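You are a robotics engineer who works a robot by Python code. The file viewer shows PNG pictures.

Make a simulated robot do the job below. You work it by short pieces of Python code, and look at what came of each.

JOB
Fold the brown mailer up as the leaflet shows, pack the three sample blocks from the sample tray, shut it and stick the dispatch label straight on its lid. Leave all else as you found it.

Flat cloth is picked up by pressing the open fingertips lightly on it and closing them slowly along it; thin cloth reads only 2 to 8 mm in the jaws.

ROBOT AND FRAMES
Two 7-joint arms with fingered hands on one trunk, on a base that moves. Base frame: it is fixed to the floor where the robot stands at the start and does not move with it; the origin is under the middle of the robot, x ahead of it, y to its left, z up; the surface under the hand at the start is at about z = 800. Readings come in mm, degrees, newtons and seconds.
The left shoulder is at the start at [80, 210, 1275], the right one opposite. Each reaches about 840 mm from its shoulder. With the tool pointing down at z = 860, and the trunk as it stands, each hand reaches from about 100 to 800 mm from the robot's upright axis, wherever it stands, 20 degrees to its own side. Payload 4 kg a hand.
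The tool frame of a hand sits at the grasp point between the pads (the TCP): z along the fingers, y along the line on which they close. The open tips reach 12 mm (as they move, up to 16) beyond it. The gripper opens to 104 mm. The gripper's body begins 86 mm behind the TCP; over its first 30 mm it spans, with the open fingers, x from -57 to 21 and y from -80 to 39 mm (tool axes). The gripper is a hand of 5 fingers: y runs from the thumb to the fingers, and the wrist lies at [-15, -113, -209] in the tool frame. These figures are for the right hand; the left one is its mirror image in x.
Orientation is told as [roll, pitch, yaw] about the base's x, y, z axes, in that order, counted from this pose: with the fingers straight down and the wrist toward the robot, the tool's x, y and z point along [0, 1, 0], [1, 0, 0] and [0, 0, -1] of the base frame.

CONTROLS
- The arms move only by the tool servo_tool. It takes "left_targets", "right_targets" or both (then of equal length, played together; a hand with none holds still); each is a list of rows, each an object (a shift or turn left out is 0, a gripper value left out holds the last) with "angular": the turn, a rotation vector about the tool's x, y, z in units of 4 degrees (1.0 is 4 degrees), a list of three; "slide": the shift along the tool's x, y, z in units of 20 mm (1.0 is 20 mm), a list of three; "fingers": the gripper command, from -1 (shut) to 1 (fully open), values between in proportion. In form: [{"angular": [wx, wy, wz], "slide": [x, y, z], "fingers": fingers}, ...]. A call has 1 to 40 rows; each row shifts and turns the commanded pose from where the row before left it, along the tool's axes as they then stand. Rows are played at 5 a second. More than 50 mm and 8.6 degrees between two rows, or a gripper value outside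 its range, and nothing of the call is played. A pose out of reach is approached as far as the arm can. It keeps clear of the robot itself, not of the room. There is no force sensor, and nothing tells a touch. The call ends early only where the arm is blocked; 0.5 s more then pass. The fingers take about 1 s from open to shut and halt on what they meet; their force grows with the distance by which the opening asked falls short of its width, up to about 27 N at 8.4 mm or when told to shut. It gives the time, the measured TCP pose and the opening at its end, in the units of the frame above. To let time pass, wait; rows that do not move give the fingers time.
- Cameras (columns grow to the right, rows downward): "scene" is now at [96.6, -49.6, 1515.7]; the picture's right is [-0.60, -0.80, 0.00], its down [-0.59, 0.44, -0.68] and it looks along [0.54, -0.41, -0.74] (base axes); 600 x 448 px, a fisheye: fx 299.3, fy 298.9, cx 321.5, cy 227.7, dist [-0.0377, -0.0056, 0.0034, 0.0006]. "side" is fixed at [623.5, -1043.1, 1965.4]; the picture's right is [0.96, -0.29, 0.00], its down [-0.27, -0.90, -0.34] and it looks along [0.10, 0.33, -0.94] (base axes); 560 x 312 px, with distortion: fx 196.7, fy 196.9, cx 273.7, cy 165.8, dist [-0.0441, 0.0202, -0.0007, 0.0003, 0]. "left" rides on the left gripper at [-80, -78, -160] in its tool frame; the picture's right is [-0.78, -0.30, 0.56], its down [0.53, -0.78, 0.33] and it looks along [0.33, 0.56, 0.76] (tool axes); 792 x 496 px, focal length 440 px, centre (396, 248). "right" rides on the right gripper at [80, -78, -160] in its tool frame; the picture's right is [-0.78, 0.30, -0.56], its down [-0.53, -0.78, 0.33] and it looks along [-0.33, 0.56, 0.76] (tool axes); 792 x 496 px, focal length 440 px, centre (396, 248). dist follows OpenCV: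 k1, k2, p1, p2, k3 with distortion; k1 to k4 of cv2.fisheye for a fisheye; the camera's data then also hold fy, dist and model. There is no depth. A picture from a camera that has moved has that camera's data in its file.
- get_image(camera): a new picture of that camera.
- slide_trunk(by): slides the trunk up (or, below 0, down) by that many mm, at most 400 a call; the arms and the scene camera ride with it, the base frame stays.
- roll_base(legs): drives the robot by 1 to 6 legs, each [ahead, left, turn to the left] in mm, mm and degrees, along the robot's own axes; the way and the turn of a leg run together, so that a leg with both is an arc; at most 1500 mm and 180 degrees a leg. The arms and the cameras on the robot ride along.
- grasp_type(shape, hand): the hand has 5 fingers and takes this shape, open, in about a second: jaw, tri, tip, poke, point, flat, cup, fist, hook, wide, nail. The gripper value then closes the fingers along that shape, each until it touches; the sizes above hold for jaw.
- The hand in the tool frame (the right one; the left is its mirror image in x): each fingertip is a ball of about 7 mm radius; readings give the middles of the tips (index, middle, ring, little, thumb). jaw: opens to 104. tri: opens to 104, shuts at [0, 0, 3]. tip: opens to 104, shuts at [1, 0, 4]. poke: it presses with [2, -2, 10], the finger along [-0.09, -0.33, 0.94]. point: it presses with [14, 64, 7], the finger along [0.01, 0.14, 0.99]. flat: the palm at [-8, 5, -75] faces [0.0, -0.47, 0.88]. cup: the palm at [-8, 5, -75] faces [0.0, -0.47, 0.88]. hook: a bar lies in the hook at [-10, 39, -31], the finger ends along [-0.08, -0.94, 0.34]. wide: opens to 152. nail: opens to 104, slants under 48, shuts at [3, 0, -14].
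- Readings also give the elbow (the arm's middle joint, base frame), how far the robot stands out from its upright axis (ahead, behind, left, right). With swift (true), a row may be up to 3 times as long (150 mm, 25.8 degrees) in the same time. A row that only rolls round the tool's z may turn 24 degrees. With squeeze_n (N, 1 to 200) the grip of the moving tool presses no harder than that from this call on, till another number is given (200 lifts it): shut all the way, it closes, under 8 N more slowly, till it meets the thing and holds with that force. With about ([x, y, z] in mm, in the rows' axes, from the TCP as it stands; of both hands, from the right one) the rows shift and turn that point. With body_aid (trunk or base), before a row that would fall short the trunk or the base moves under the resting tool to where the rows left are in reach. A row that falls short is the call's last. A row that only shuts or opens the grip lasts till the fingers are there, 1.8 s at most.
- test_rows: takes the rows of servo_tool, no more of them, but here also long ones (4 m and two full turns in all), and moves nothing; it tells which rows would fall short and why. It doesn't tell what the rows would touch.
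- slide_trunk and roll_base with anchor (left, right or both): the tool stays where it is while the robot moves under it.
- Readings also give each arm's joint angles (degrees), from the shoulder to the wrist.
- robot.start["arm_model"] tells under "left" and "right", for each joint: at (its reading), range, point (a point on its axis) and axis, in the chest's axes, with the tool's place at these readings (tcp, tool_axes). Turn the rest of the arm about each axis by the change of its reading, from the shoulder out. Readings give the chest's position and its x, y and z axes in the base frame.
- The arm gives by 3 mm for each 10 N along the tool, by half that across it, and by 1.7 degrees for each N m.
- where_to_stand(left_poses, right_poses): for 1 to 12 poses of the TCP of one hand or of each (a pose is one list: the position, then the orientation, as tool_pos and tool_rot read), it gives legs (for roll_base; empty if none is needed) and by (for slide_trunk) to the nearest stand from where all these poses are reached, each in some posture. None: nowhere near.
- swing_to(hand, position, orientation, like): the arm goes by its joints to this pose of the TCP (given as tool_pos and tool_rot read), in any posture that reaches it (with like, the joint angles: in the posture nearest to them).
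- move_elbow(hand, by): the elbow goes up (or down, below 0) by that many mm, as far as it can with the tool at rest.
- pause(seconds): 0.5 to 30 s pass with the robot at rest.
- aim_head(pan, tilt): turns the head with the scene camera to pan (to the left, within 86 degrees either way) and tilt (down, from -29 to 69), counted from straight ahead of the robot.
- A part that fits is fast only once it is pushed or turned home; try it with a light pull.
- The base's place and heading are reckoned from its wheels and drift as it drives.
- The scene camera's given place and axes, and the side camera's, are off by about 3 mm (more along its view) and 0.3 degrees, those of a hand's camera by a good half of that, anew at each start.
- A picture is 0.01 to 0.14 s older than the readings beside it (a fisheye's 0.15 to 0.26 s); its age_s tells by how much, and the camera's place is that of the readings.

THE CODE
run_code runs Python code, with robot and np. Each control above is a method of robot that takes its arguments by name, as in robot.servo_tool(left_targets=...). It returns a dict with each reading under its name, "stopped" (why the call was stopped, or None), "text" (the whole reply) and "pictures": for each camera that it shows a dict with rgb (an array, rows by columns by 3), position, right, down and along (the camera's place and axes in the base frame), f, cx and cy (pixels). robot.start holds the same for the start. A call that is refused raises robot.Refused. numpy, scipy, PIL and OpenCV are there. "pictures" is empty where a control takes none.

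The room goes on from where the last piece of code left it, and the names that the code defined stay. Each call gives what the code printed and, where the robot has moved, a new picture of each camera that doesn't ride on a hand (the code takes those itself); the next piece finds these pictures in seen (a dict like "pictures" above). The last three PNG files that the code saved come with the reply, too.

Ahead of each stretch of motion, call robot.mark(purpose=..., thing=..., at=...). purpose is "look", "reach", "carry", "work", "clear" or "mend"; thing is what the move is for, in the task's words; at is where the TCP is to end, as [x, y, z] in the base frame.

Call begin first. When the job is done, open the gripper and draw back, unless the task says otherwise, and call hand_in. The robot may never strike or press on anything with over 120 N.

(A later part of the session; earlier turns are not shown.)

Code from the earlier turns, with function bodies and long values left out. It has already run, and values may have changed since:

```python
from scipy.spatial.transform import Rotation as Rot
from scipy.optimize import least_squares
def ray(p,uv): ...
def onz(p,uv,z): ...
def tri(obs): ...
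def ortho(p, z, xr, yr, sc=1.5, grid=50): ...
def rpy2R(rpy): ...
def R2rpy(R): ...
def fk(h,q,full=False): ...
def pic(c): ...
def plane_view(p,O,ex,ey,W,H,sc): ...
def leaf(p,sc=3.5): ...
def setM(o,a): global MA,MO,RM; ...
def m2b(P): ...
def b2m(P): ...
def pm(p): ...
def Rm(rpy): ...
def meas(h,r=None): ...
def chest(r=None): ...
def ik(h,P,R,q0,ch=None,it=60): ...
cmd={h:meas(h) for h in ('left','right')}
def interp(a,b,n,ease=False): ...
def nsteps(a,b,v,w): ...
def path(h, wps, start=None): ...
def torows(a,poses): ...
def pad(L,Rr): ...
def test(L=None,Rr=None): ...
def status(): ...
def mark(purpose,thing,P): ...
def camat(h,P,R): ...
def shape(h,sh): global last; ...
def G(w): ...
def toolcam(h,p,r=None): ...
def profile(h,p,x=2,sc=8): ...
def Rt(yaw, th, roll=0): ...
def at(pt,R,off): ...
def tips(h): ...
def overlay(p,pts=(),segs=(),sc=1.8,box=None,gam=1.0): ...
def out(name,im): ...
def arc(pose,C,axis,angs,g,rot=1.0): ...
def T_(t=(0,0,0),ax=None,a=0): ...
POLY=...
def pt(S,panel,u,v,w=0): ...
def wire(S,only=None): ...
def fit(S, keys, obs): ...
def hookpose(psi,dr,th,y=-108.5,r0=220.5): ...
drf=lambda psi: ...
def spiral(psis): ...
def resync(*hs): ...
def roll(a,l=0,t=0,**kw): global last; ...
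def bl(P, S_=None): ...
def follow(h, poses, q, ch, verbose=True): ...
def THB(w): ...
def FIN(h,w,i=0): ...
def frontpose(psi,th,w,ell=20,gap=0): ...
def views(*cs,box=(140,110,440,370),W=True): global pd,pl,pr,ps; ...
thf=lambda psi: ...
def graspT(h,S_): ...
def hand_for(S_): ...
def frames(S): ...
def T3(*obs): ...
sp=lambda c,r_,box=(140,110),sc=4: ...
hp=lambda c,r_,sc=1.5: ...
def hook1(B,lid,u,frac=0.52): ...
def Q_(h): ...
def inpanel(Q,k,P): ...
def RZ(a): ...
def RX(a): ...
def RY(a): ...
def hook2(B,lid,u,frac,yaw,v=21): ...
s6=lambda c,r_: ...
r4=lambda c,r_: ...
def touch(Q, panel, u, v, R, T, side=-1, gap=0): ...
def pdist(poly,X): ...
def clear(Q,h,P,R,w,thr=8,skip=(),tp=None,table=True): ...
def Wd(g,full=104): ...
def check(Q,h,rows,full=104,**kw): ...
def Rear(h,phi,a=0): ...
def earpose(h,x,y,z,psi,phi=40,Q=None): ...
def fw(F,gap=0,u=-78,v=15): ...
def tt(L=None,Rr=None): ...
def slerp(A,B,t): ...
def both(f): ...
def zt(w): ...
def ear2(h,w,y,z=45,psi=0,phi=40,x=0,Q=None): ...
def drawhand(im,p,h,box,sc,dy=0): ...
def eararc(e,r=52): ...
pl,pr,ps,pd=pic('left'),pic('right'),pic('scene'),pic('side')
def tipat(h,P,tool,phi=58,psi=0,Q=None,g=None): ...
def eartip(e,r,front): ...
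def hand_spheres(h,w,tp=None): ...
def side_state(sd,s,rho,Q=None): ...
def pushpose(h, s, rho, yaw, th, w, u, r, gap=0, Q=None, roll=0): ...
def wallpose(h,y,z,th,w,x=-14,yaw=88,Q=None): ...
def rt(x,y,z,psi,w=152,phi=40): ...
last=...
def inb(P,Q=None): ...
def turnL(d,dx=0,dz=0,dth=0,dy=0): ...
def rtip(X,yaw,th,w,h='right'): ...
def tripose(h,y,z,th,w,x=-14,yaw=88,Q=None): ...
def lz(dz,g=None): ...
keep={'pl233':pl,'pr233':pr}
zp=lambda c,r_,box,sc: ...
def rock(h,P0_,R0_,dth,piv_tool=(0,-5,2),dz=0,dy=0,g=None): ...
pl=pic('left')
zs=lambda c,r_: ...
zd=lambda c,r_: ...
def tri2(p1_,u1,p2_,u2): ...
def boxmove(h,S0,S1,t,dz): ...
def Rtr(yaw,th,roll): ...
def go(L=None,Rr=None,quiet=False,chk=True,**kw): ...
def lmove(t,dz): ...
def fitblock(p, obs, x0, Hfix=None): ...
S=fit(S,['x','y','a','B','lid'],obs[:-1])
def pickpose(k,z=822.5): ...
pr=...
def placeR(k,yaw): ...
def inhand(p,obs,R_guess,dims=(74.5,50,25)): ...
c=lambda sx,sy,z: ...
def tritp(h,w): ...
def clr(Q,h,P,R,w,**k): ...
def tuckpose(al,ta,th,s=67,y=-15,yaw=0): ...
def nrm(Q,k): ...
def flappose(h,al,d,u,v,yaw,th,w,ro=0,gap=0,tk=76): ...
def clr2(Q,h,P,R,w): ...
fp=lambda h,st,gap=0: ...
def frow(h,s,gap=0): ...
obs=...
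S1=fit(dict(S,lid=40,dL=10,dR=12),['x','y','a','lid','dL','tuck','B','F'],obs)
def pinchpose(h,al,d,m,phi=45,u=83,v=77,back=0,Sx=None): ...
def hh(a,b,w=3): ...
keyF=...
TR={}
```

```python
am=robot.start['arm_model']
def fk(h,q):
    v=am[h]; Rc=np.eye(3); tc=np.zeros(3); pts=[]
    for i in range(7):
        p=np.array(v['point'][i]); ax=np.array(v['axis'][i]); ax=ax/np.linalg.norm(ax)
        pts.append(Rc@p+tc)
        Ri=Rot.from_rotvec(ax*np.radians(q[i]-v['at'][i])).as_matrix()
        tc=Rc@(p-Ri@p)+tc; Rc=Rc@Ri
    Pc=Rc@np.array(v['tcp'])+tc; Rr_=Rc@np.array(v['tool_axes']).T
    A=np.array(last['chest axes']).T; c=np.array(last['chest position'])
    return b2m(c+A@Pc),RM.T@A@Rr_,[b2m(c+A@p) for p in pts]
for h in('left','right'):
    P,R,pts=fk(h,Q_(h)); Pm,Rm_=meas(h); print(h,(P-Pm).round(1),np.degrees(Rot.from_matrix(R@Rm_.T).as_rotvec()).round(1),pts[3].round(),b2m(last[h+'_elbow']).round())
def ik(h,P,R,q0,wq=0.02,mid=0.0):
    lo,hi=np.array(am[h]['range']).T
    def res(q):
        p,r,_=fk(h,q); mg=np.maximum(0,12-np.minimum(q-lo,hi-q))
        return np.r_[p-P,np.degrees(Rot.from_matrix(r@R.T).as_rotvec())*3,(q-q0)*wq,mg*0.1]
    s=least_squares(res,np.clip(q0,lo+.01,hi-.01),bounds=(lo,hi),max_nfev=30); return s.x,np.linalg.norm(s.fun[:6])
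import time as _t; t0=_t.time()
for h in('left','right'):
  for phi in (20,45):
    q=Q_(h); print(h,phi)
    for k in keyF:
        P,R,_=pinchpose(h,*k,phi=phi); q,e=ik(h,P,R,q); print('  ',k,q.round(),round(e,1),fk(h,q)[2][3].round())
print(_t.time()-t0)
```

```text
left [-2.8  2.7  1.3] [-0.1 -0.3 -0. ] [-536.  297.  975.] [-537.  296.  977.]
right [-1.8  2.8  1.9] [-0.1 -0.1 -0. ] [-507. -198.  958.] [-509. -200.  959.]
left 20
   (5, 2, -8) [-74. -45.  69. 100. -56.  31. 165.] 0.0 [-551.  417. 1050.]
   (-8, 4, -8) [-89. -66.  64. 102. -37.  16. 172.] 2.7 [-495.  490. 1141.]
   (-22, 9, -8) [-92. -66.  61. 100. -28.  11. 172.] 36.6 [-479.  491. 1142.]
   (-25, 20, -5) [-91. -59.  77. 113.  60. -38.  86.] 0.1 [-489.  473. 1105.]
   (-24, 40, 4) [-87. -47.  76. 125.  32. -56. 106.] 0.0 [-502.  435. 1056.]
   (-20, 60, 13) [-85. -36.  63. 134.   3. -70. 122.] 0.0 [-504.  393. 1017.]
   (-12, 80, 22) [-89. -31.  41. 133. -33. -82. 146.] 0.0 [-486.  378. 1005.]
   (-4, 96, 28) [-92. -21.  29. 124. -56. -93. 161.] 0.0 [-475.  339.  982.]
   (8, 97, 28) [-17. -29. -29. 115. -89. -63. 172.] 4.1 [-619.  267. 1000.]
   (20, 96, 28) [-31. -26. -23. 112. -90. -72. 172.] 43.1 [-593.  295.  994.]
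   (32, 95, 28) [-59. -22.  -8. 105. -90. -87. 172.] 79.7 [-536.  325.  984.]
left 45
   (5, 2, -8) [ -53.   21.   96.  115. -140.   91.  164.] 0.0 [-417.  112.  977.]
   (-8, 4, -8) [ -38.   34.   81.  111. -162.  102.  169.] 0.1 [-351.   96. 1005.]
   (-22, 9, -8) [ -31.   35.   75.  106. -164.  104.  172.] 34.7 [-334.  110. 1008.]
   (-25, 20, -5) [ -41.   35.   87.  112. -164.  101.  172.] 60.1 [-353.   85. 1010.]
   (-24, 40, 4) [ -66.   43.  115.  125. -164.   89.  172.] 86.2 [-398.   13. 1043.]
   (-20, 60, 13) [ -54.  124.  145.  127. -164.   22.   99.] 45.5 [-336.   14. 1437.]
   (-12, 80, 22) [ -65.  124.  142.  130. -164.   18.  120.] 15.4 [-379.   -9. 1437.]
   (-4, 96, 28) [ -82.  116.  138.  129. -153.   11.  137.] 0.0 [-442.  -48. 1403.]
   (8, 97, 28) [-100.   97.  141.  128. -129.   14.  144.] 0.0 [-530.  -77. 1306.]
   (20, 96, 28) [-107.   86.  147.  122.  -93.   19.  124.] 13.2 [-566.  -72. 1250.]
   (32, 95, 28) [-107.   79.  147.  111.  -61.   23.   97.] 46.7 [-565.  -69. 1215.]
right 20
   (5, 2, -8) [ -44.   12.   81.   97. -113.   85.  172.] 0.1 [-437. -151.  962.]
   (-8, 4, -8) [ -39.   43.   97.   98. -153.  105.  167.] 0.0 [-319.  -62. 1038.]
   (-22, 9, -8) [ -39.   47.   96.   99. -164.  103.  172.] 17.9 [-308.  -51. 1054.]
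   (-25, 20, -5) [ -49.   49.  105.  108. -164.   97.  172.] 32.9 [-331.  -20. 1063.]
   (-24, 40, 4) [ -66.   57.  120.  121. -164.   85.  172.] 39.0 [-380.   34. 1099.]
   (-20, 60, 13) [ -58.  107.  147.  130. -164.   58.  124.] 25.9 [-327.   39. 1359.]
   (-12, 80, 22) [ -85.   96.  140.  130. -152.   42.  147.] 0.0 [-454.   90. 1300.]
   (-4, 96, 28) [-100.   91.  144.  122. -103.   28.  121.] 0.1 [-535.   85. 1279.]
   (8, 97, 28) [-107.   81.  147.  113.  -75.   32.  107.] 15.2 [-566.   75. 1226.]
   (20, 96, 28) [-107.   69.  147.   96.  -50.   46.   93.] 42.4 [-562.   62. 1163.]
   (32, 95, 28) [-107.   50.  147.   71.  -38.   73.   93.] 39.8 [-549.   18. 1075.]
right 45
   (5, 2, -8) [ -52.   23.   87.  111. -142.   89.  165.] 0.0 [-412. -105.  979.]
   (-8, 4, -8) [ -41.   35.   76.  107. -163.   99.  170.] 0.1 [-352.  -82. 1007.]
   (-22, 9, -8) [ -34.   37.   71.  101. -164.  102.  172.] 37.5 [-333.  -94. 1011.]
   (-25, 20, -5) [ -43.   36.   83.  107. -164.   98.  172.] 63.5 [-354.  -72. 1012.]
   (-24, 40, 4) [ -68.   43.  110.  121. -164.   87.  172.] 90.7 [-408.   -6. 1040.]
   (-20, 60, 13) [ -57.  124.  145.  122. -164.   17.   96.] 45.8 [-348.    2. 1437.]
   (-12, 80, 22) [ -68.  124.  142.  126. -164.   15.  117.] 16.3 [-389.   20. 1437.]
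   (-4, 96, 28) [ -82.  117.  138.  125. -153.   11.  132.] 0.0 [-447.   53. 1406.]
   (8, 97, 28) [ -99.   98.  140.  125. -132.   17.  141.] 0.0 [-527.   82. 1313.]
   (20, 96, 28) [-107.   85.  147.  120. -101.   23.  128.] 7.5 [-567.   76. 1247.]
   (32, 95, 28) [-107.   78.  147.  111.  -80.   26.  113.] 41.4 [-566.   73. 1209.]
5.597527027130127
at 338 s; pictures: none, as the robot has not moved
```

```python
def wristsol(h,P,R,q0,psi_list=None):
    pass
def margin(h,q):
    lo,hi=np.array(am[h]['range']).T; return np.minimum(q-lo,hi-q).min()
qn={'left':np.array([-40,10,30,110,20,-80,0.]),'right':np.array([10,10,10,110,20,-80,0.])}
for h in('left','right'):
    q=qn[h]; print(h,'natural branch')
    for k in keyF:
        P,R,_=pinchpose(h,*k,phi=45); q,e=ik(h,P,R,q); print('  ',k,q.round(),round(e,1),fk(h,q)[2][3].round())
t0=_t.time()
h='right'
for k in [(5,2),(-20,9),(-20,40),(-12,80),(-4,96),(30,95)]:
    s=''
    for phi in (-15,0,15,30,45):
        for m in (-15,5,28):
            P,R,_=pinchpose(h,*k,m,phi=phi); q,e=ik(h,P,R,Q_(h),wq=0.03)
            s+=' %d/%d:%s'%(phi,m,('%d,%d,%d'%tuple(q[4:]) if e<1 and q[5]>0 and abs(q[2])<95 else '-'))
    print(k,s)
print(_t.time()-t0)
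```

```text
left natural branch
   (5, 2, -8) [-20.   0.  50. 115.  52. -76.  -1.] 0.0 [-484.  202.  955.]
   (-8, 4, -8) [-16.  15.  46. 111.  35. -92.   8.] 0.0 [-412.  182.  962.]
   (-22, 9, -8) [ -13.   26.   40.  106.   19. -103.   18.] 0.0 [-359.  175.  979.]
   (-25, 20, -5) [ -15.   25.   35.  111.   10. -106.   29.] 0.0 [-363.  174.  977.]
   (-24, 40, 4) [ -24.   24.   34.  118.   -3. -110.   45.] 0.0 [-376.  160.  975.]
   (-20, 60, 13) [ -44.   22.   42.  125.  -19. -110.   61.] 0.0 [-407.  134.  972.]
   (-12, 80, 22) [ -62.   11.   41.  130.  -28. -106.   92.] 0.0 [-460.  169.  958.]
   (-4, 96, 28) [ -72.    2.   32.  129.  -39. -104.  123.] 0.0 [-482.  216.  955.]
   (8, 97, 28) [-77. -15.  21. 128. -47. -96. 149.] 0.0 [-498.  303.  970.]
   (20, 96, 28) [-62. -24.  -1. 121. -64. -84. 168.] 0.1 [-537.  338.  991.]
   (32, 95, 28) [ -8. -37. -31. 115. -90. -52. 172.] 20.5 [-659.  248. 1025.]
right natural branch
   (5, 2, -8) [ 10.   4.  11. 111.  50. -75.   0.] 0.0 [-463. -204.  955.]
   (-8, 4, -8) [  9.  15.   9. 107.  39. -86.  15.] 0.0 [-410. -212.  961.]
   (-22, 9, -8) [  7.  24.   6. 101.  29. -97.  28.] 0.0 [-361. -217.  975.]
   (-25, 20, -5) [   4.   25.    4.  106.   20. -101.   40.] 0.0 [-359. -212.  975.]
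   (-24, 40, 4) [   0.   24.   -2.  114.    8. -108.   58.] 0.0 [-364. -208.  973.]
   (-20, 60, 13) [ -10.   20.   -3.  120.   -6. -111.   76.] 0.0 [-382. -193.  968.]
   (-12, 80, 22) [ -23.   12.   -5.  126.  -21. -108.   98.] 0.0 [-426. -192.  958.]
   (-4, 96, 28) [ -31.    5.  -12.  125.  -35. -103.  122.] 0.0 [-459. -207.  956.]
   (8, 97, 28) [-36. -11. -15. 125. -49. -86. 139.] 0.0 [-523. -256.  965.]
   (20, 96, 28) [-41. -23. -14. 120. -66. -71. 160.] 0.0 [-563. -300.  987.]
   (32, 95, 28) [ -8. -34. -31. 112. -90. -47. 172.] 15.7 [-645. -246. 1018.]
(5, 2)  -15/-15:-68,67,169 -15/5:-81,93,169 -15/28:-88,112,160 0/-15:-82,65,170 0/5:-99,96,171 0/28:-97,109,167 15/-15:- 15/5:-115,100,171 15/28:-112,110,171 30/-15:-116,70,171 30/5:-129,100,171 30/28:- 45/-15:-131,70,171 45/5:-142,100,171 45/28:-
(-20, 9)  -15/-15:-20,9,169 -15/5:- -15/28:-20,75,171 0/-15:-14,1,167 0/5:- 0/28:- 15/-15:- 15/5:- 15/28:- 30/-15:- 30/5:- 30/28:- 45/-15:- 45/5:- 45/28:-
(-20, 40)  -15/-15:- -15/5:- -15/28:-35,31,171 0/-15:- 0/5:- 0/28:-17,16,171 15/-15:- 15/5:- 15/28:- 30/-15:- 30/5:- 30/28:- 45/-15:- 45/5:- 45/28:-
(-12, 80)  -15/-15:-3,51,51 -15/5:-43,38,92 -15/28:-75,37,138 0/-15:- 0/5:- 0/28:- 15/-15:- 15/5:- 15/28:- 30/-15:- 30/5:- 30/28:- 45/-15:- 45/5:- 45/28:-
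(-4, 96)  -15/-15:- -15/5:-23,64,70 -15/28:-55,57,102 0/-15:- 0/5:- 0/28:-49,30,95 15/-15:- 15/5:- 15/28:- 30/-15:- 30/5:- 30/28:- 45/-15:- 45/5:- 45/28:-
(30, 95)  -15/-15:-22,114,93 -15/5:-44,113,97 -15/28:-41,104,96 0/-15:-38,104,92 0/5:-51,100,99 0/28:-46,88,101 15/-15:-20,87,75 15/5:-40,79,90 15/28:-46,68,102 30/-15:- 30/5:-14,56,66 30/28:-59,53,108 45/-15:- 45/5:- 45/28:-48,21,100
6.755514621734619
at 338 s; pictures: none, as the robot has not moved
```

```python
stB=[(-20,0,72,76),(-20,25,72,73),(-20,50,76,66),(-20,75,82,56),(-18,102,86,48)]
def ikq(h,P,R):
    q,e=ik(h,P,R,Q_(h),wq=0.05); return q,e
out_=[]
for yaw in (15,25,35):
  for th in (0,12,25):
    for ro in (25,35,48,60):
      for w in (30,50):
        c=[clr2(Q,'right',P,R,w)[0] for st in stB for P,R,Q in [flappose('right',*st,yaw,th,w,ro,tk=69)]]
        out_.append((min(c),yaw,th,ro,w,c))
out_.sort(key=lambda r:-r[0])
for o in out_[:22]:
    _,yaw,th,ro,w,c=o; s=''
    for h in('right','left'):
        for st in (stB[0],stB[-1]):
            P,R,Q=flappose(h,*st,yaw,th,w,ro); q,e=ikq(h,P,R); s+=' | %d %d %d %d e%.0f'%(q[2],*q[4:],e)
    print(o,s)
```

```text
(7.0, 15, 0, 60, 50, [7.4, 10.2, 11.2, 10.1, 7.0])  | 20 -121 102 167 e0 | 65 -132 109 171 e0 | 98 -70 64 171 e0 | 130 -102 86 171 e29
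(6.3, 15, 0, 48, 50, [7.4, 11.1, 12.0, 10.5, 6.3])  | 18 -129 101 166 e0 | 56 -139 107 171 e0 | 120 -96 78 171 e13 | 63 -138 109 171 e0
(5.9, 15, 0, 60, 30, [7.4, 10.2, 6.3, 7.2, 5.9])  | 20 -121 101 167 e0 | 63 -133 108 171 e0 | 99 -70 64 171 e0 | 70 -132 110 171 e0
(5.6, 15, 12, 60, 30, [8.6, 12.2, 6.4, 7.6, 5.6])  | 19 -112 96 155 e0 | 18 -109 89 167 e0 | 103 -69 65 156 e0 | 92 -85 63 171 e0
(5.6, 15, 12, 60, 50, [6.8, 11.3, 12.3, 10.0, 5.6])  | 20 -112 97 155 e0 | 19 -108 89 167 e0 | 102 -70 67 156 e0 | 91 -87 66 170 e0
(5.5, 15, 12, 48, 30, [6.7, 9.6, 6.4, 8.8, 5.5])  | 18 -120 93 156 e0 | 17 -119 88 169 e0 | 100 -81 60 163 e0 | 124 -112 80 171 e2
(5.2, 25, 12, 48, 50, [6.2, 9.0, 9.9, 8.7, 5.2])  | 15 -119 101 149 e0 | 16 -116 98 162 e0 | 102 -72 68 154 e0 | 96 -86 65 170 e0
(5.0, 25, 0, 60, 50, [8.7, 11.2, 11.6, 9.9, 5.0])  | 12 -119 107 161 e0 | 37 -124 111 171 e0 | 91 -54 66 160 e4 | 80 -55 52 171 e0
(4.7, 15, 12, 48, 50, [4.7, 8.5, 10.5, 10.4, 7.6])  | 18 -119 94 155 e0 | 17 -119 88 168 e0 | 100 -83 62 162 e0 | 70 -123 95 164 e0
(4.4, 25, 12, 60, 50, [8.6, 11.9, 12.2, 9.3, 4.4])  | 16 -113 104 150 e0 | 17 -108 100 163 e0 | 99 -56 71 148 e0 | 97 -74 68 164 e0
(4.4, 25, 25, 48, 30, [4.4, 7.1, 8.2, 7.6, 5.0])  | 18 -110 97 137 e0 | 17 -107 90 149 e0 | 105 -66 67 137 e0 | 96 -82 64 151 e0
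(4.3, 15, 25, 60, 30, [5.4, 9.5, 6.9, 8.3, 4.3])  | 22 -104 94 141 e0 | 18 -99 84 151 e0 | 105 -62 67 138 e0 | 91 -81 66 151 e0
(4.2, 15, 0, 48, 30, [7.4, 11.4, 6.7, 8.5, 4.2])  | 18 -129 100 166 e0 | 54 -140 107 171 e0 | 81 -61 46 171 e0 | 61 -139 109 171 e0
(4.0, 25, 12, 60, 30, [10.1, 12.4, 8.4, 9.3, 4.0])  | 16 -113 103 150 e0 | 17 -109 99 163 e0 | 91 -47 65 145 e4 | 97 -73 66 164 e0
(3.7, 15, 0, 35, 50, [6.2, 8.4, 8.7, 7.2, 3.7])  | 16 -138 100 165 e0 | 46 -148 106 171 e0 | 121 -109 79 171 e20 | 59 -150 109 169 e0
(3.7, 15, 25, 60, 50, [3.7, 8.8, 12.0, 9.9, 4.3])  | 22 -104 95 140 e0 | 18 -98 84 150 e0 | 105 -63 68 138 e0 | 88 -83 70 151 e0
(3.5, 35, 25, 48, 50, [4.2, 7.0, 8.3, 7.7, 3.5])  | 14 -111 105 131 e0 | 16 -106 100 144 e0 | 91 -44 68 125 e5 | 100 -71 70 144 e0
(3.4, 15, 12, 35, 30, [4.7, 6.8, 6.3, 6.2, 3.4])  | 16 -129 90 156 e0 | 16 -132 86 170 e0 | 100 -100 59 171 e0 | 67 -137 93 164 e0
(3.4, 25, 0, 48, 50, [9.1, 11.3, 10.9, 8.3, 3.4])  | 11 -125 106 160 e0 | 26 -128 108 171 e0 | 98 -72 67 167 e0 | 117 -96 82 171 e27
(3.2, 25, 12, 35, 50, [3.4, 5.6, 6.3, 5.6, 3.2])  | 14 -126 98 149 e0 | 14 -126 95 162 e0 | 100 -86 62 160 e0 | 114 -111 79 171 e1
(3.0, 35, 12, 60, 50, [10.0, 12.1, 11.6, 8.4, 3.0])  | 10 -113 109 144 e0 | 12 -107 107 159 e0 | 90 -45 70 141 e24 | 95 -60 70 156 e0
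(2.9, 15, 25, 48, 30, [2.9, 6.6, 7.4, 9.1, 7.1])  | 21 -109 88 142 e0 | 17 -108 78 153 e0 | 102 -76 60 144 e0 | 83 -97 65 156 e0
at 338 s; pictures: none, as the robot has not moved
```

```python
FY,FT,FW,FR=20,18,46,52
fp=lambda h,st,gap=0: flappose(h,*st,FY,FT,FW,FR,gap,tk=69)
def brace(al,dL,R,w,u=88,v=26,gap=0):
    Q=dict(S,lid=al,dL=dL,dR=0); return at(pt(Q,'dL',u,v,8.3+gap),R,tritp('left',w)[4]),R,Q
def clr3(Q,h,P,R,w,ex=(48,49)):
    sp_,nm=hand_spheres(h,w,tritp(h,w)); X=P+sp_[:,:3]@R.T; fr=frames(Q); o={}
    for k,pl_ in POLY.items():
        Ti=np.linalg.inv(fr[k]); d=pdist(pl_,X@Ti[:3,:3].T+Ti[:3,3])-sp_[:,3]-1
        if k in('dL','dR'): d[list(ex)]=99
        for i in np.argsort(d)[:12]:
            if d[i]<8 and (k,nm[i]) not in o: o[(k,nm[i])]=(round(float(d[i])),int(i))
    return o
RL0=cmd['left'][1]
for Rb,nm_ in ((RL0,'now'),(Rt(S['a']-20,18,-40),'mid'),(Rt(S['a']-20,18,-52),'new'),(Rt(S['a']-20,12,-32),'steep')):
    for al,dl in ((8,0),(-8,-6),(-22,-12)):
        P,R,Q=brace(al,dl,Rb,56); print(nm_,al,P.round(),clr3(Q,'left',P,R,56))
    print(tt(path('left',[(P,R,G(56),15)]),None))
for st in stB+[(0,100,86,48),(22,97,86,48),(45,96,86,48)]:
    P,R,Q=fp('right',st); print(st,P.round(),clr3(Q,'right',P,R,FW,ex=(9,10,11)),clr(Q,'right',P,R,FW,thr=15,skip=tuple(POLY)))
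```

```text
now 8 [ -67.  140. 1008.] {('dL', 'thumb'): (-1, 53)}
now -8 [ -40.  142. 1010.] {('dL', 'thumb'): (4, 50)}
now -22 [ -17.  144. 1005.] {('dL', 'thumb'): (7, 50)}
left hand would fall short: row 9 (row 9: joint 1 at its end (1 is at the shoulder); short by 14.0 mm and 0.0 degrees; another posture of the arm reaches the last pose; with body_aid the robot looks for a place from which the rows are in reach)
mid 8 [ -65.  141. 1004.] {('dL', 'thumb'): (-4, 53)}
mid -8 [ -38.  144. 1006.] {('dL', 'thumb'): (2, 50)}
mid -22 [ -14.  146. 1001.] {('dL', 'thumb'): (5, 50)}
left hand would fall short: row 8, 9 (row 8: joint 1 at its end (1 is at the shoulder); short by 11.0 mm and 1.0 degrees; another posture of the arm reaches the last pose; with body_aid the robot looks for a place from which the rows are in reach)
new 8 [ -65.  142. 1004.] {('dL', 'thumb'): (-7, 53)}
new -8 [ -37.  144. 1006.] {('dL', 'thumb'): (1, 53)}
new -22 [ -14.  146. 1000.] {('dL', 'thumb'): (4, 50)}
left hand would fall short: row 8, 9 (row 8: joint 1 at its end (1 is at the shoulder); short by 14.0 mm and 2.0 degrees; another posture of the arm reaches the last pose; with body_aid the robot looks for a place from which the rows are in reach)
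steep 8 [ -64.  141. 1001.] {('dL', 'thumb'): (-5, 53)}
steep -8 [ -37.  143. 1003.] {('dL', 'thumb'): (2, 50)}
steep -22 [-13. 145. 997.] {('dL', 'thumb'): (5, 50)}
left hand would fall short: row 6, 7, 8, 9 (row 6: joint 1, 7 at its end (1 is at the shoulder); short by 11.0 mm and 1.0 degrees; another posture of the arm reaches the last pose; with body_aid the robot looks for a place from which the rows are in reach)
(-20, 0, 72, 76) [ -50. -162.  956.] {('dR', 'index'): (5, 7)} {}
(-20, 25, 72, 73) [ -80. -157.  967.] {} {}
(-20, 50, 76, 66) [-100. -137.  978.] {} {}
(-20, 75, 82, 56) [-106. -112.  986.] {} {}
(-18, 102, 86, 48) [-107.  -87.  988.] {('dR', 'middle'): (6, 23), ('dR', 'index'): (7, 7)} {}
(0, 100, 86, 48) [-135.  -91.  977.] {('dR', 'index'): (7, 7), ('dR', 'middle'): (7, 23)} {}
(22, 97, 86, 48) [-164.  -95.  952.] {('dR', 'index'): (7, 7)} {}
(45, 96, 86, 48) [-182.  -97.  917.] {('dR', 'index'): (7, 7), ('sR', 'middle'): (4, 23), ('tR', 'middle'): (4, 23), ('rR', 'middle'): (6, 23)} {}
at 338 s; pictures: scene, side
```

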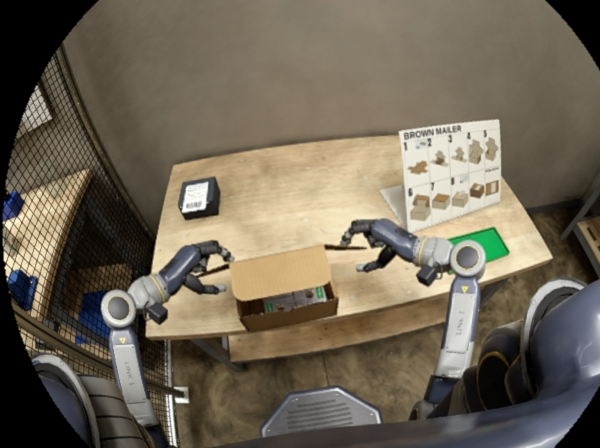

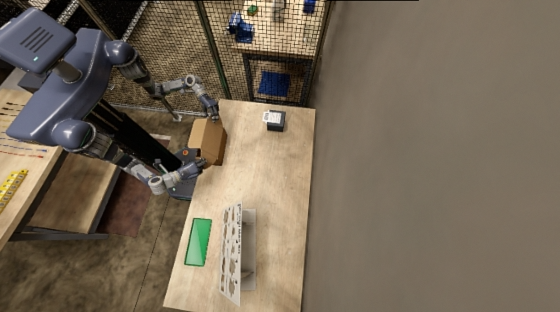

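```python
def short(t): return t if len(t)<30 else t[10:120]
for yaw,th,ro,w in ((20,35,32,56),(20,35,45,56),(10,35,32,56),(20,40,40,60),(10,30,40,50),(20,30,52,50)):
    Rb=Rt(S['a']-yaw,th,-ro)
    P1,_,Q1=brace(8,0,Rb,w); P,R,Q=brace(-22,-12,Rb,w)
    print((yaw,th,ro,w),P.round(),clr3(Q1,'left',P1,R,w),clr3(Q,'left',P,R,w),short(tt(path('left',[(P1,R,G(w),15),(P,R,G(w),15)]),None)))
for prm in ((20,18,52,46),(20,25,52,46),(20,25,60,40),(15,25,48,36),(25,25,48,36)):
    P,R,Q=flappose('left',-18,0,72,76,prm[0],prm[1],prm[3],prm[2],gap=6)
    print(prm,P.round(),short(tt(path('left',[(P,R,G(prm[3]),15)]),None)))
```

```text
(20, 35, 32, 56) [ -20.  147. 1010.] {('dL', 'thumb'): (2, 50)} {} every row is in reach
(20, 35, 45, 56) [ -19.  147. 1010.] {('dL', 'thumb'): (0, 53)} {('dL', 'thumb'): (7, 50)} every row is in reach
(10, 35, 32, 56) [ -19.  152. 1010.] {('dL', 'thumb'): (4, 50)} {} every row is in reach
(20, 40, 40, 60) [ -20.  147. 1014.] {('dL', 'thumb'): (2, 50)} {('dL', 'thumb'): (8, 50)} every row is in reach
(10, 30, 40, 50) [ -19.  152. 1006.] {('dL', 'thumb'): (2, 50)} {} every row is in reach
(20, 30, 52, 50) [ -20.  148. 1006.] {('dL', 'thumb'): (-2, 53)} {('dL', 'thumb'): (5, 50)} would fall short: row 9 (row 9: joint 1 at its end (1 is at the shoulder); short by 12.0 mm and 0.0 degrees; a
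(20, 18, 52, 46) [-70. 218. 955.] every row is in reach
(20, 25, 52, 46) [-68. 218. 952.] every row is in reach
(20, 25, 60, 40) [-65. 216. 952.] every row is in reach
(15, 25, 48, 36) [-65. 215. 954.] every row is in reach
(25, 25, 48, 36) [-62. 218. 954.] every row is in reach
at 338 s; pictures: scene, side
```

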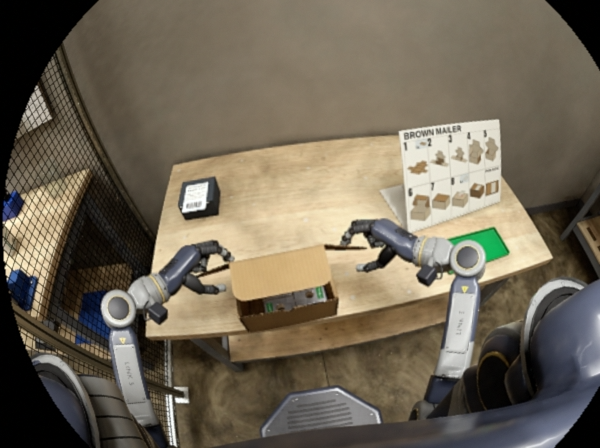

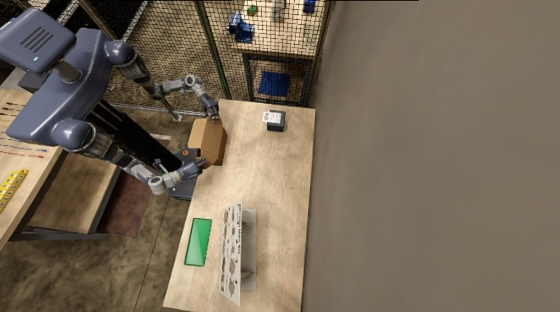

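```python
Rb=Rt(S['a']-15,35,-32)
wl=[(brace(al,dl,Rb,56,gap=g)[0],Rb,G(56),15,n) for al,dl,g,n in ((8,0,3,5),(-7,-6,0,3),(-22,-12,0,3))]
wr=[(*fp('right',(al,0,72,75),g)[:2],G(FW),15,n) for al,g,n in ((8,12,5),(-7,12,3),(-22,12,3))]
rL=path('left',wl); rR=path('right',wr); print(len(rL),len(rR))
mark('mend','lid, leaned back for the dust flaps',wl[-1][0])
ok=go(rL,rR)
S.update(lid=-22,dL=-12,dR=0)
views('right','left','scene')
```

```text
11 11
left pos [ -18.7  148.8 1010.5] rpy [-31.9 -34.5 -11.7] err [ 0.5 -0.4  0.2] [ 0.2  0.5 -0.1] w 56.4 tri q [-103  -25  105  102 -104   44  158]
right pos [ -36.3 -157.8  949.4] rpy [ 52.1 -18.1  23.5] err [ 0.1  2.1 -0.6] [ 0.1 -0.1  0. ] w 45.4 tri q [  11   26   21   72 -115   97  146]
at 341 s; pictures: scene, side, a.png, b.png, c.png
```

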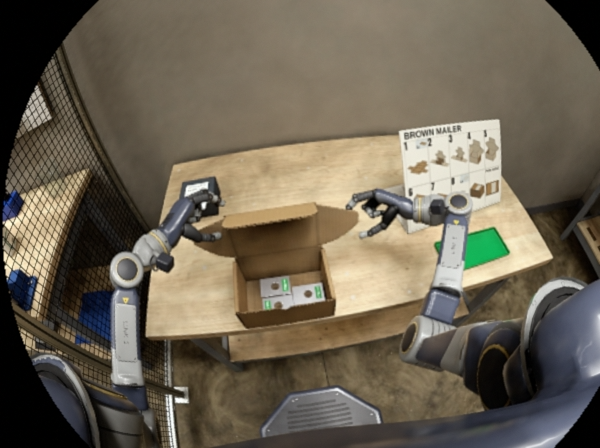

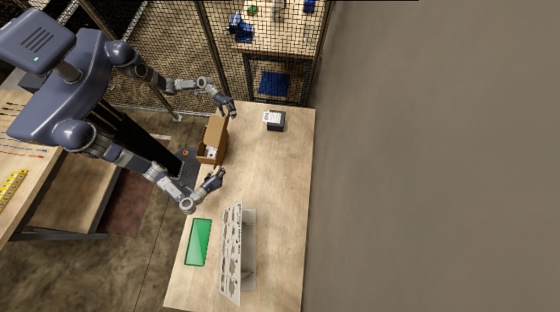

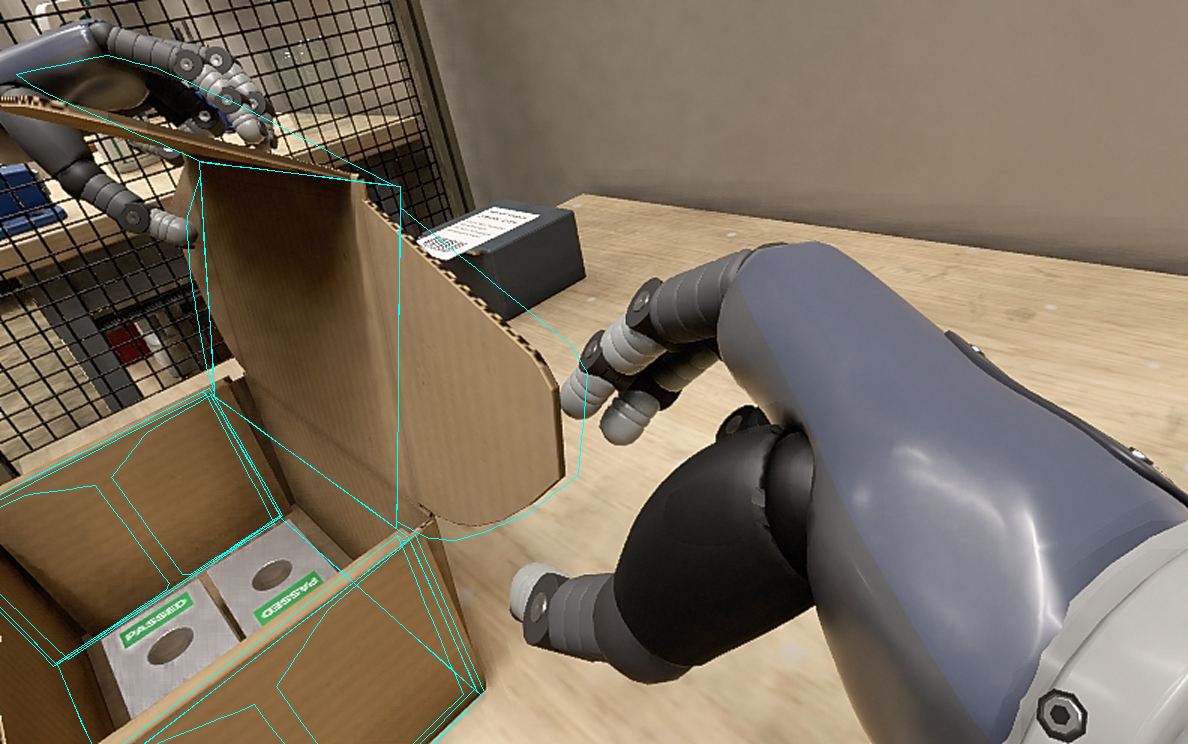

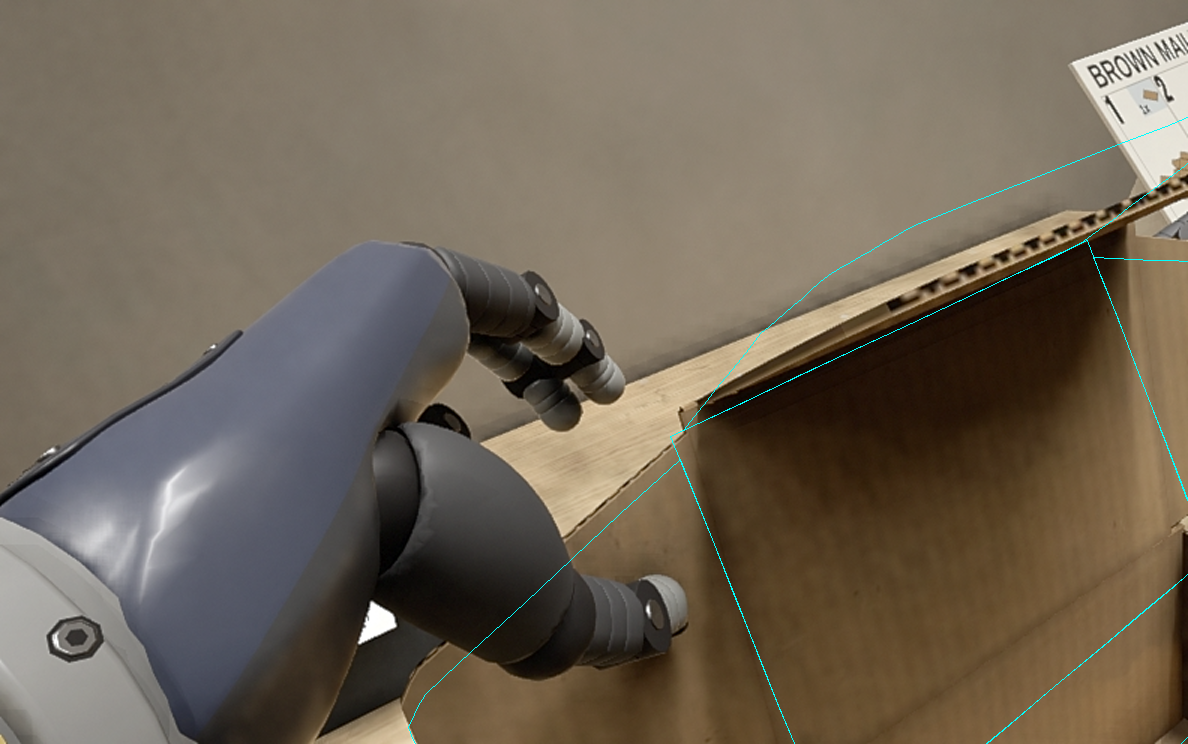

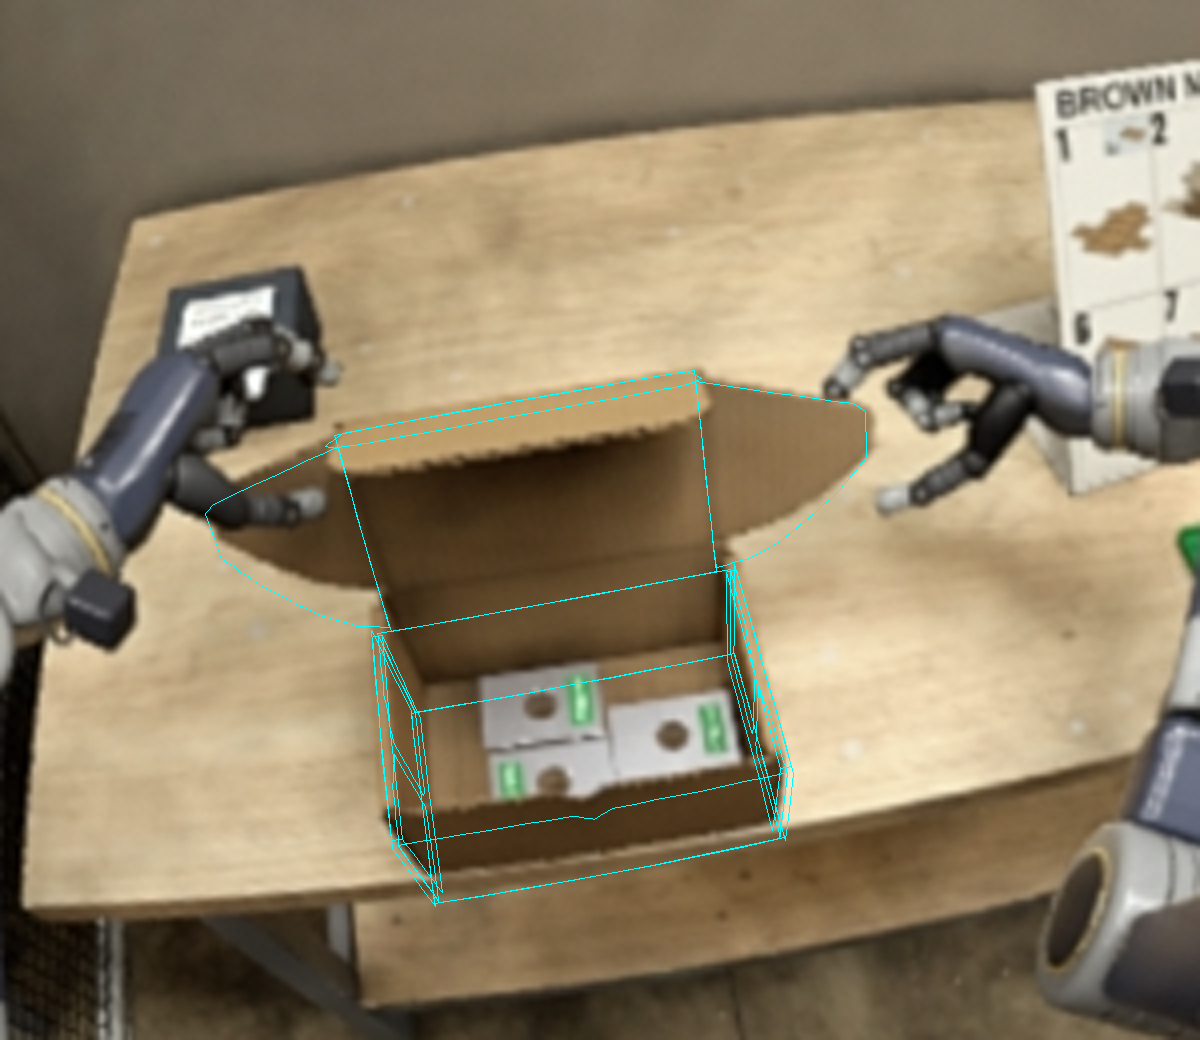

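```python
out('a.png',overlay(pr,sc=3,box=(0,90,400,496),gam=0.6))
obs=[(pr,'base',(66.5,100.5),hp(297,505)),(pr,'B',(102.5,105),hp(245,372)),(pr,'lid',(130.5,-96.7),hp(357,177)),(pr,'dR',(94,-86),hp(540,355)),(pr,'dR',(88,-93),hp(556,385)),(pr,'dR',(58,-93),hp(562,478)),
(pr,'sR',(68.3,0),hp(486,690)),(pr,'base',(-65,100.5),hp(85,635)),(pl,'lid',(130.5,96.7),hp(682,410)),(pl,'lid',(130.5,-96.7),hp(1133,222)),(pl,'B',(102.5,-105),hp(1180,525))]
for k,uv,px in (('F',(0,105),(432,870)),('F',(0,-105),(780,825)),('F',(-102.5,105),(385,820)),('F',(-102.5,-105),(783,760))):
    obs.append((ps,k,uv,(140+px[0]/4,110+(px[1]+10)/4)))
S1=fit(dict(S,x=-127,a=0.5,B=82,lid=-8),['x','y','a','lid','dR','B'],obs)
out('b.png',overlay(pr,segs=wire(S1),sc=1.5,gam=0.6)); out('c.png',overlay(pl,segs=wire(S1),sc=1.5,gam=0.6))
for h in('left','right'): print(h,[inpanel(S1,'dL' if h=='left' else 'dR',t).round() for t in tips(h)])
```

```text
{'x': -128.8, 'y': 27.1, 'a': 0.4, 'lid': -3.1, 'dR': 1.3, 'B': 83.8} res [ 4.   2.8  3.6  1.   1.8  1.4 -2.4 -1.7 -0.2 -2.5  1.5  1.2  1.1 -0.2
  1.3  6.7 -0.8  2.4  1.2 -0.2  0.7  4.  -1.9  0.4 -3.5  0.2 -0.8 -2.1
 -2.8 -0.1]
left [array([[135.,  17., -35.]]), array([[129.,  32., -42.]]), array([[131.,  77.,  18.]]), array([[131.,  91.,  18.]]), array([[84., 25., 13.]])]
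right [array([[ 63., -70., -27.]]), array([[ 53., -78., -38.]]), array([[  60., -148.,  -20.]]), array([[  56., -159.,  -26.]]), array([[ 32., -97.,  16.]])]
at 341 s; pictures: a.png, b.png, c.png
```

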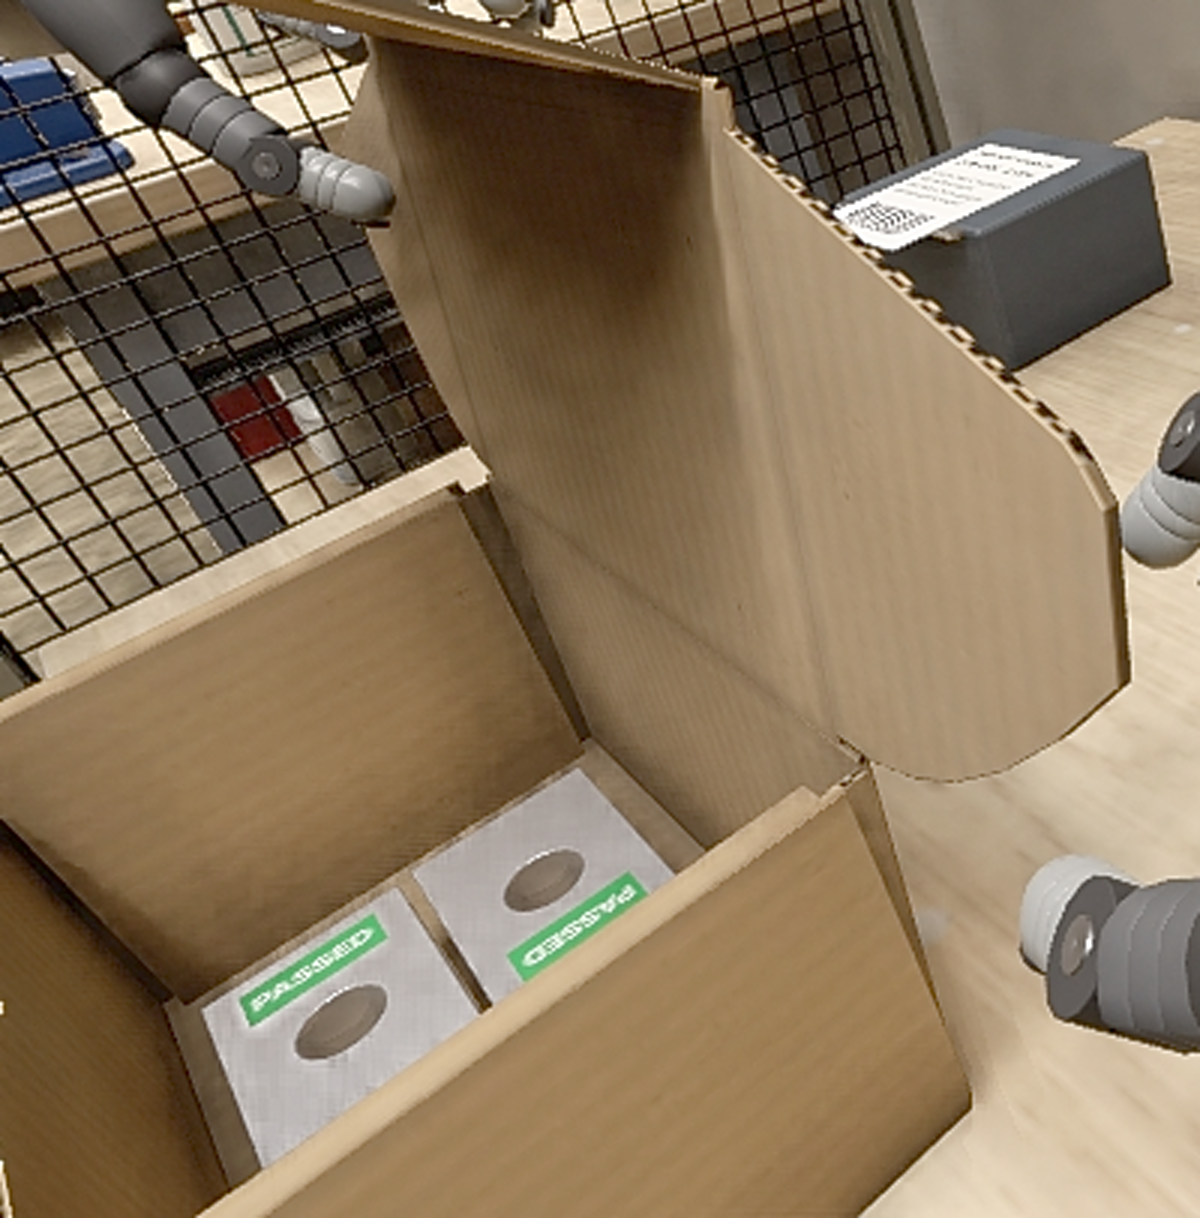

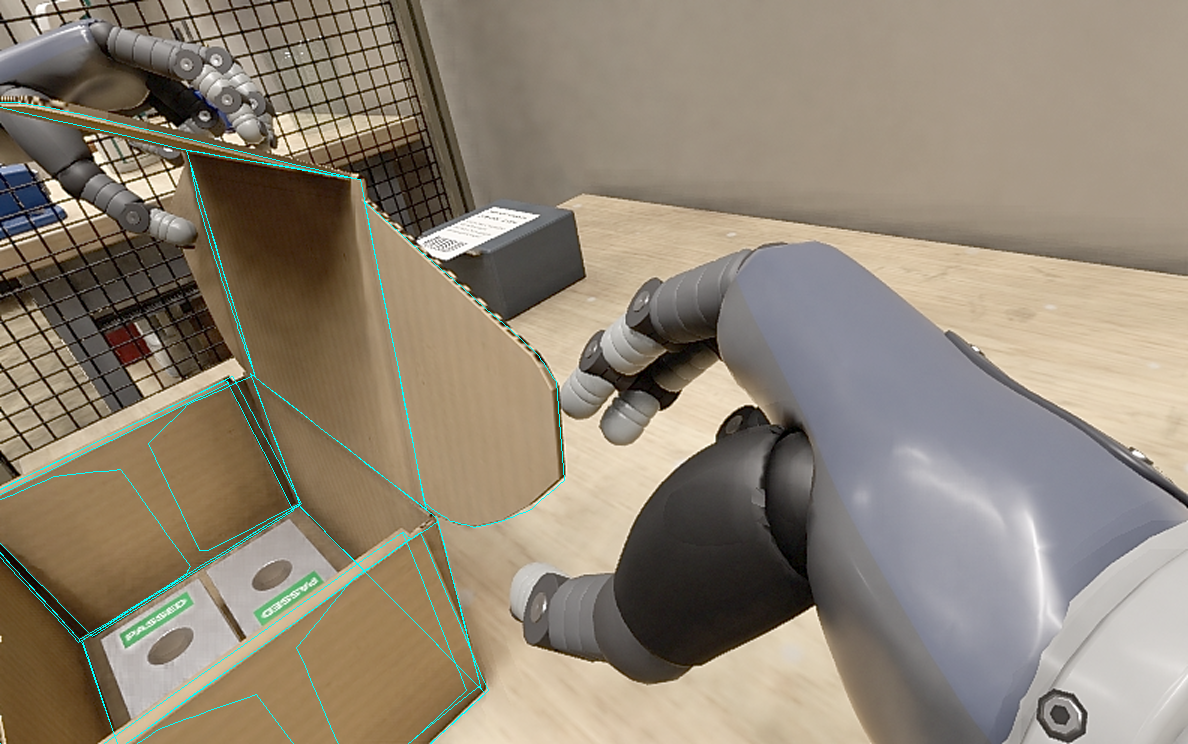

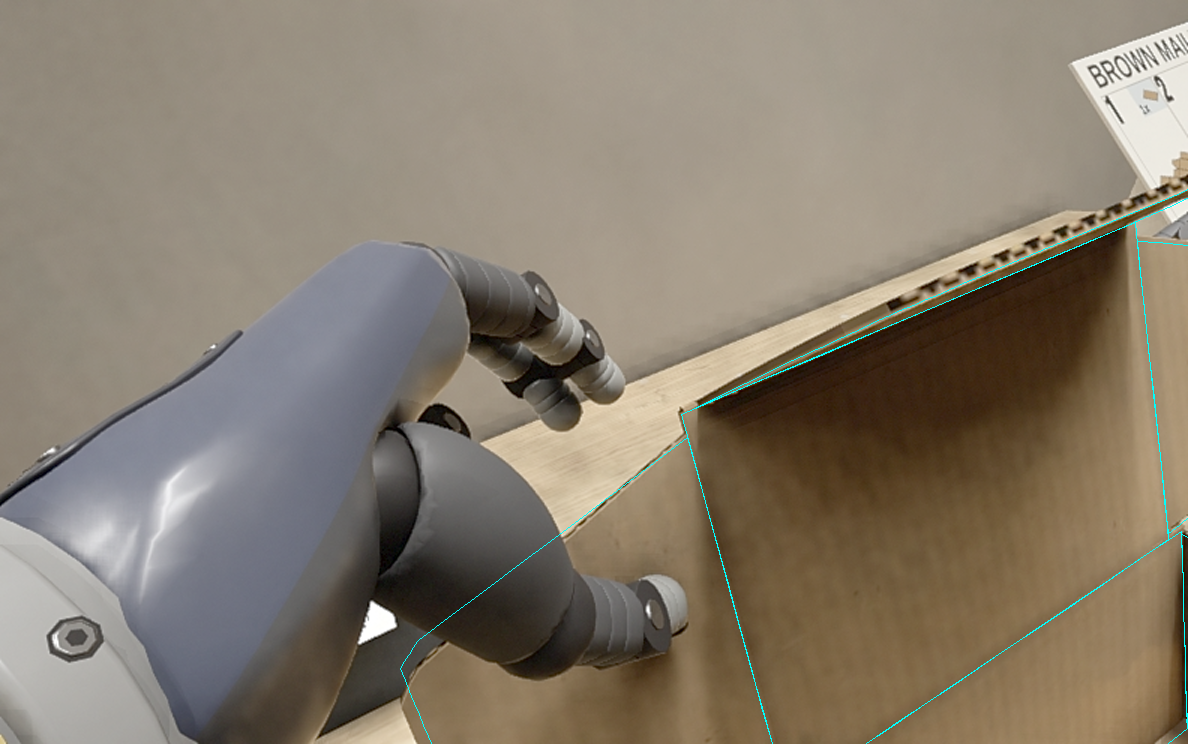

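```python
S.update(S1); S['dL']=-8
stR=[(-3,0,68,74),(-2,14,70,73),(-1,28,72,71),(-1,42,75,68),(-1,56,78,64)]
mark('work','right dust flap',fp('right',(-1,104,86,50))[0])
rR=path('right',[(*fp('right',s)[:2],G(FW),10) for s in stR])
for s in stR: P,R,Q=fp('right',s); print(s,P.round(),clr3(Q,'right',P,R,FW,ex=(9,10,11)))
ok=go(None,rR)
S.update(lid=-1,dR=56)
views('right','left','scene')
```

```text
(-3, 0, 68, 74) [ -55. -161.  956.] {}
(-2, 14, 70, 73) [ -73. -160.  961.] {}
(-1, 28, 72, 71) [ -90. -153.  965.] {}
(-1, 42, 75, 68) [-103. -143.  970.] {}
(-1, 56, 78, 64) [-112. -130.  974.] {}
left pos [ -19.3  148.2 1009.6] rpy [-31.9 -34.4 -11.6] err [-0.1 -1.  -0.7] [ 0.2  0.6 -0. ] w 56.4 tri q [-103  -25  105  102 -104   44  158]
right pos [-111.2 -128.7  974.1] rpy [ 52.2 -17.9  20.4] err [0.9 0.9 0.4] [0.1 0.2 0.1] w 45.3 tri q [   7    9   21   96 -109   94  156]
at 343 s; pictures: scene, side, a.png, b.png, c.png
```

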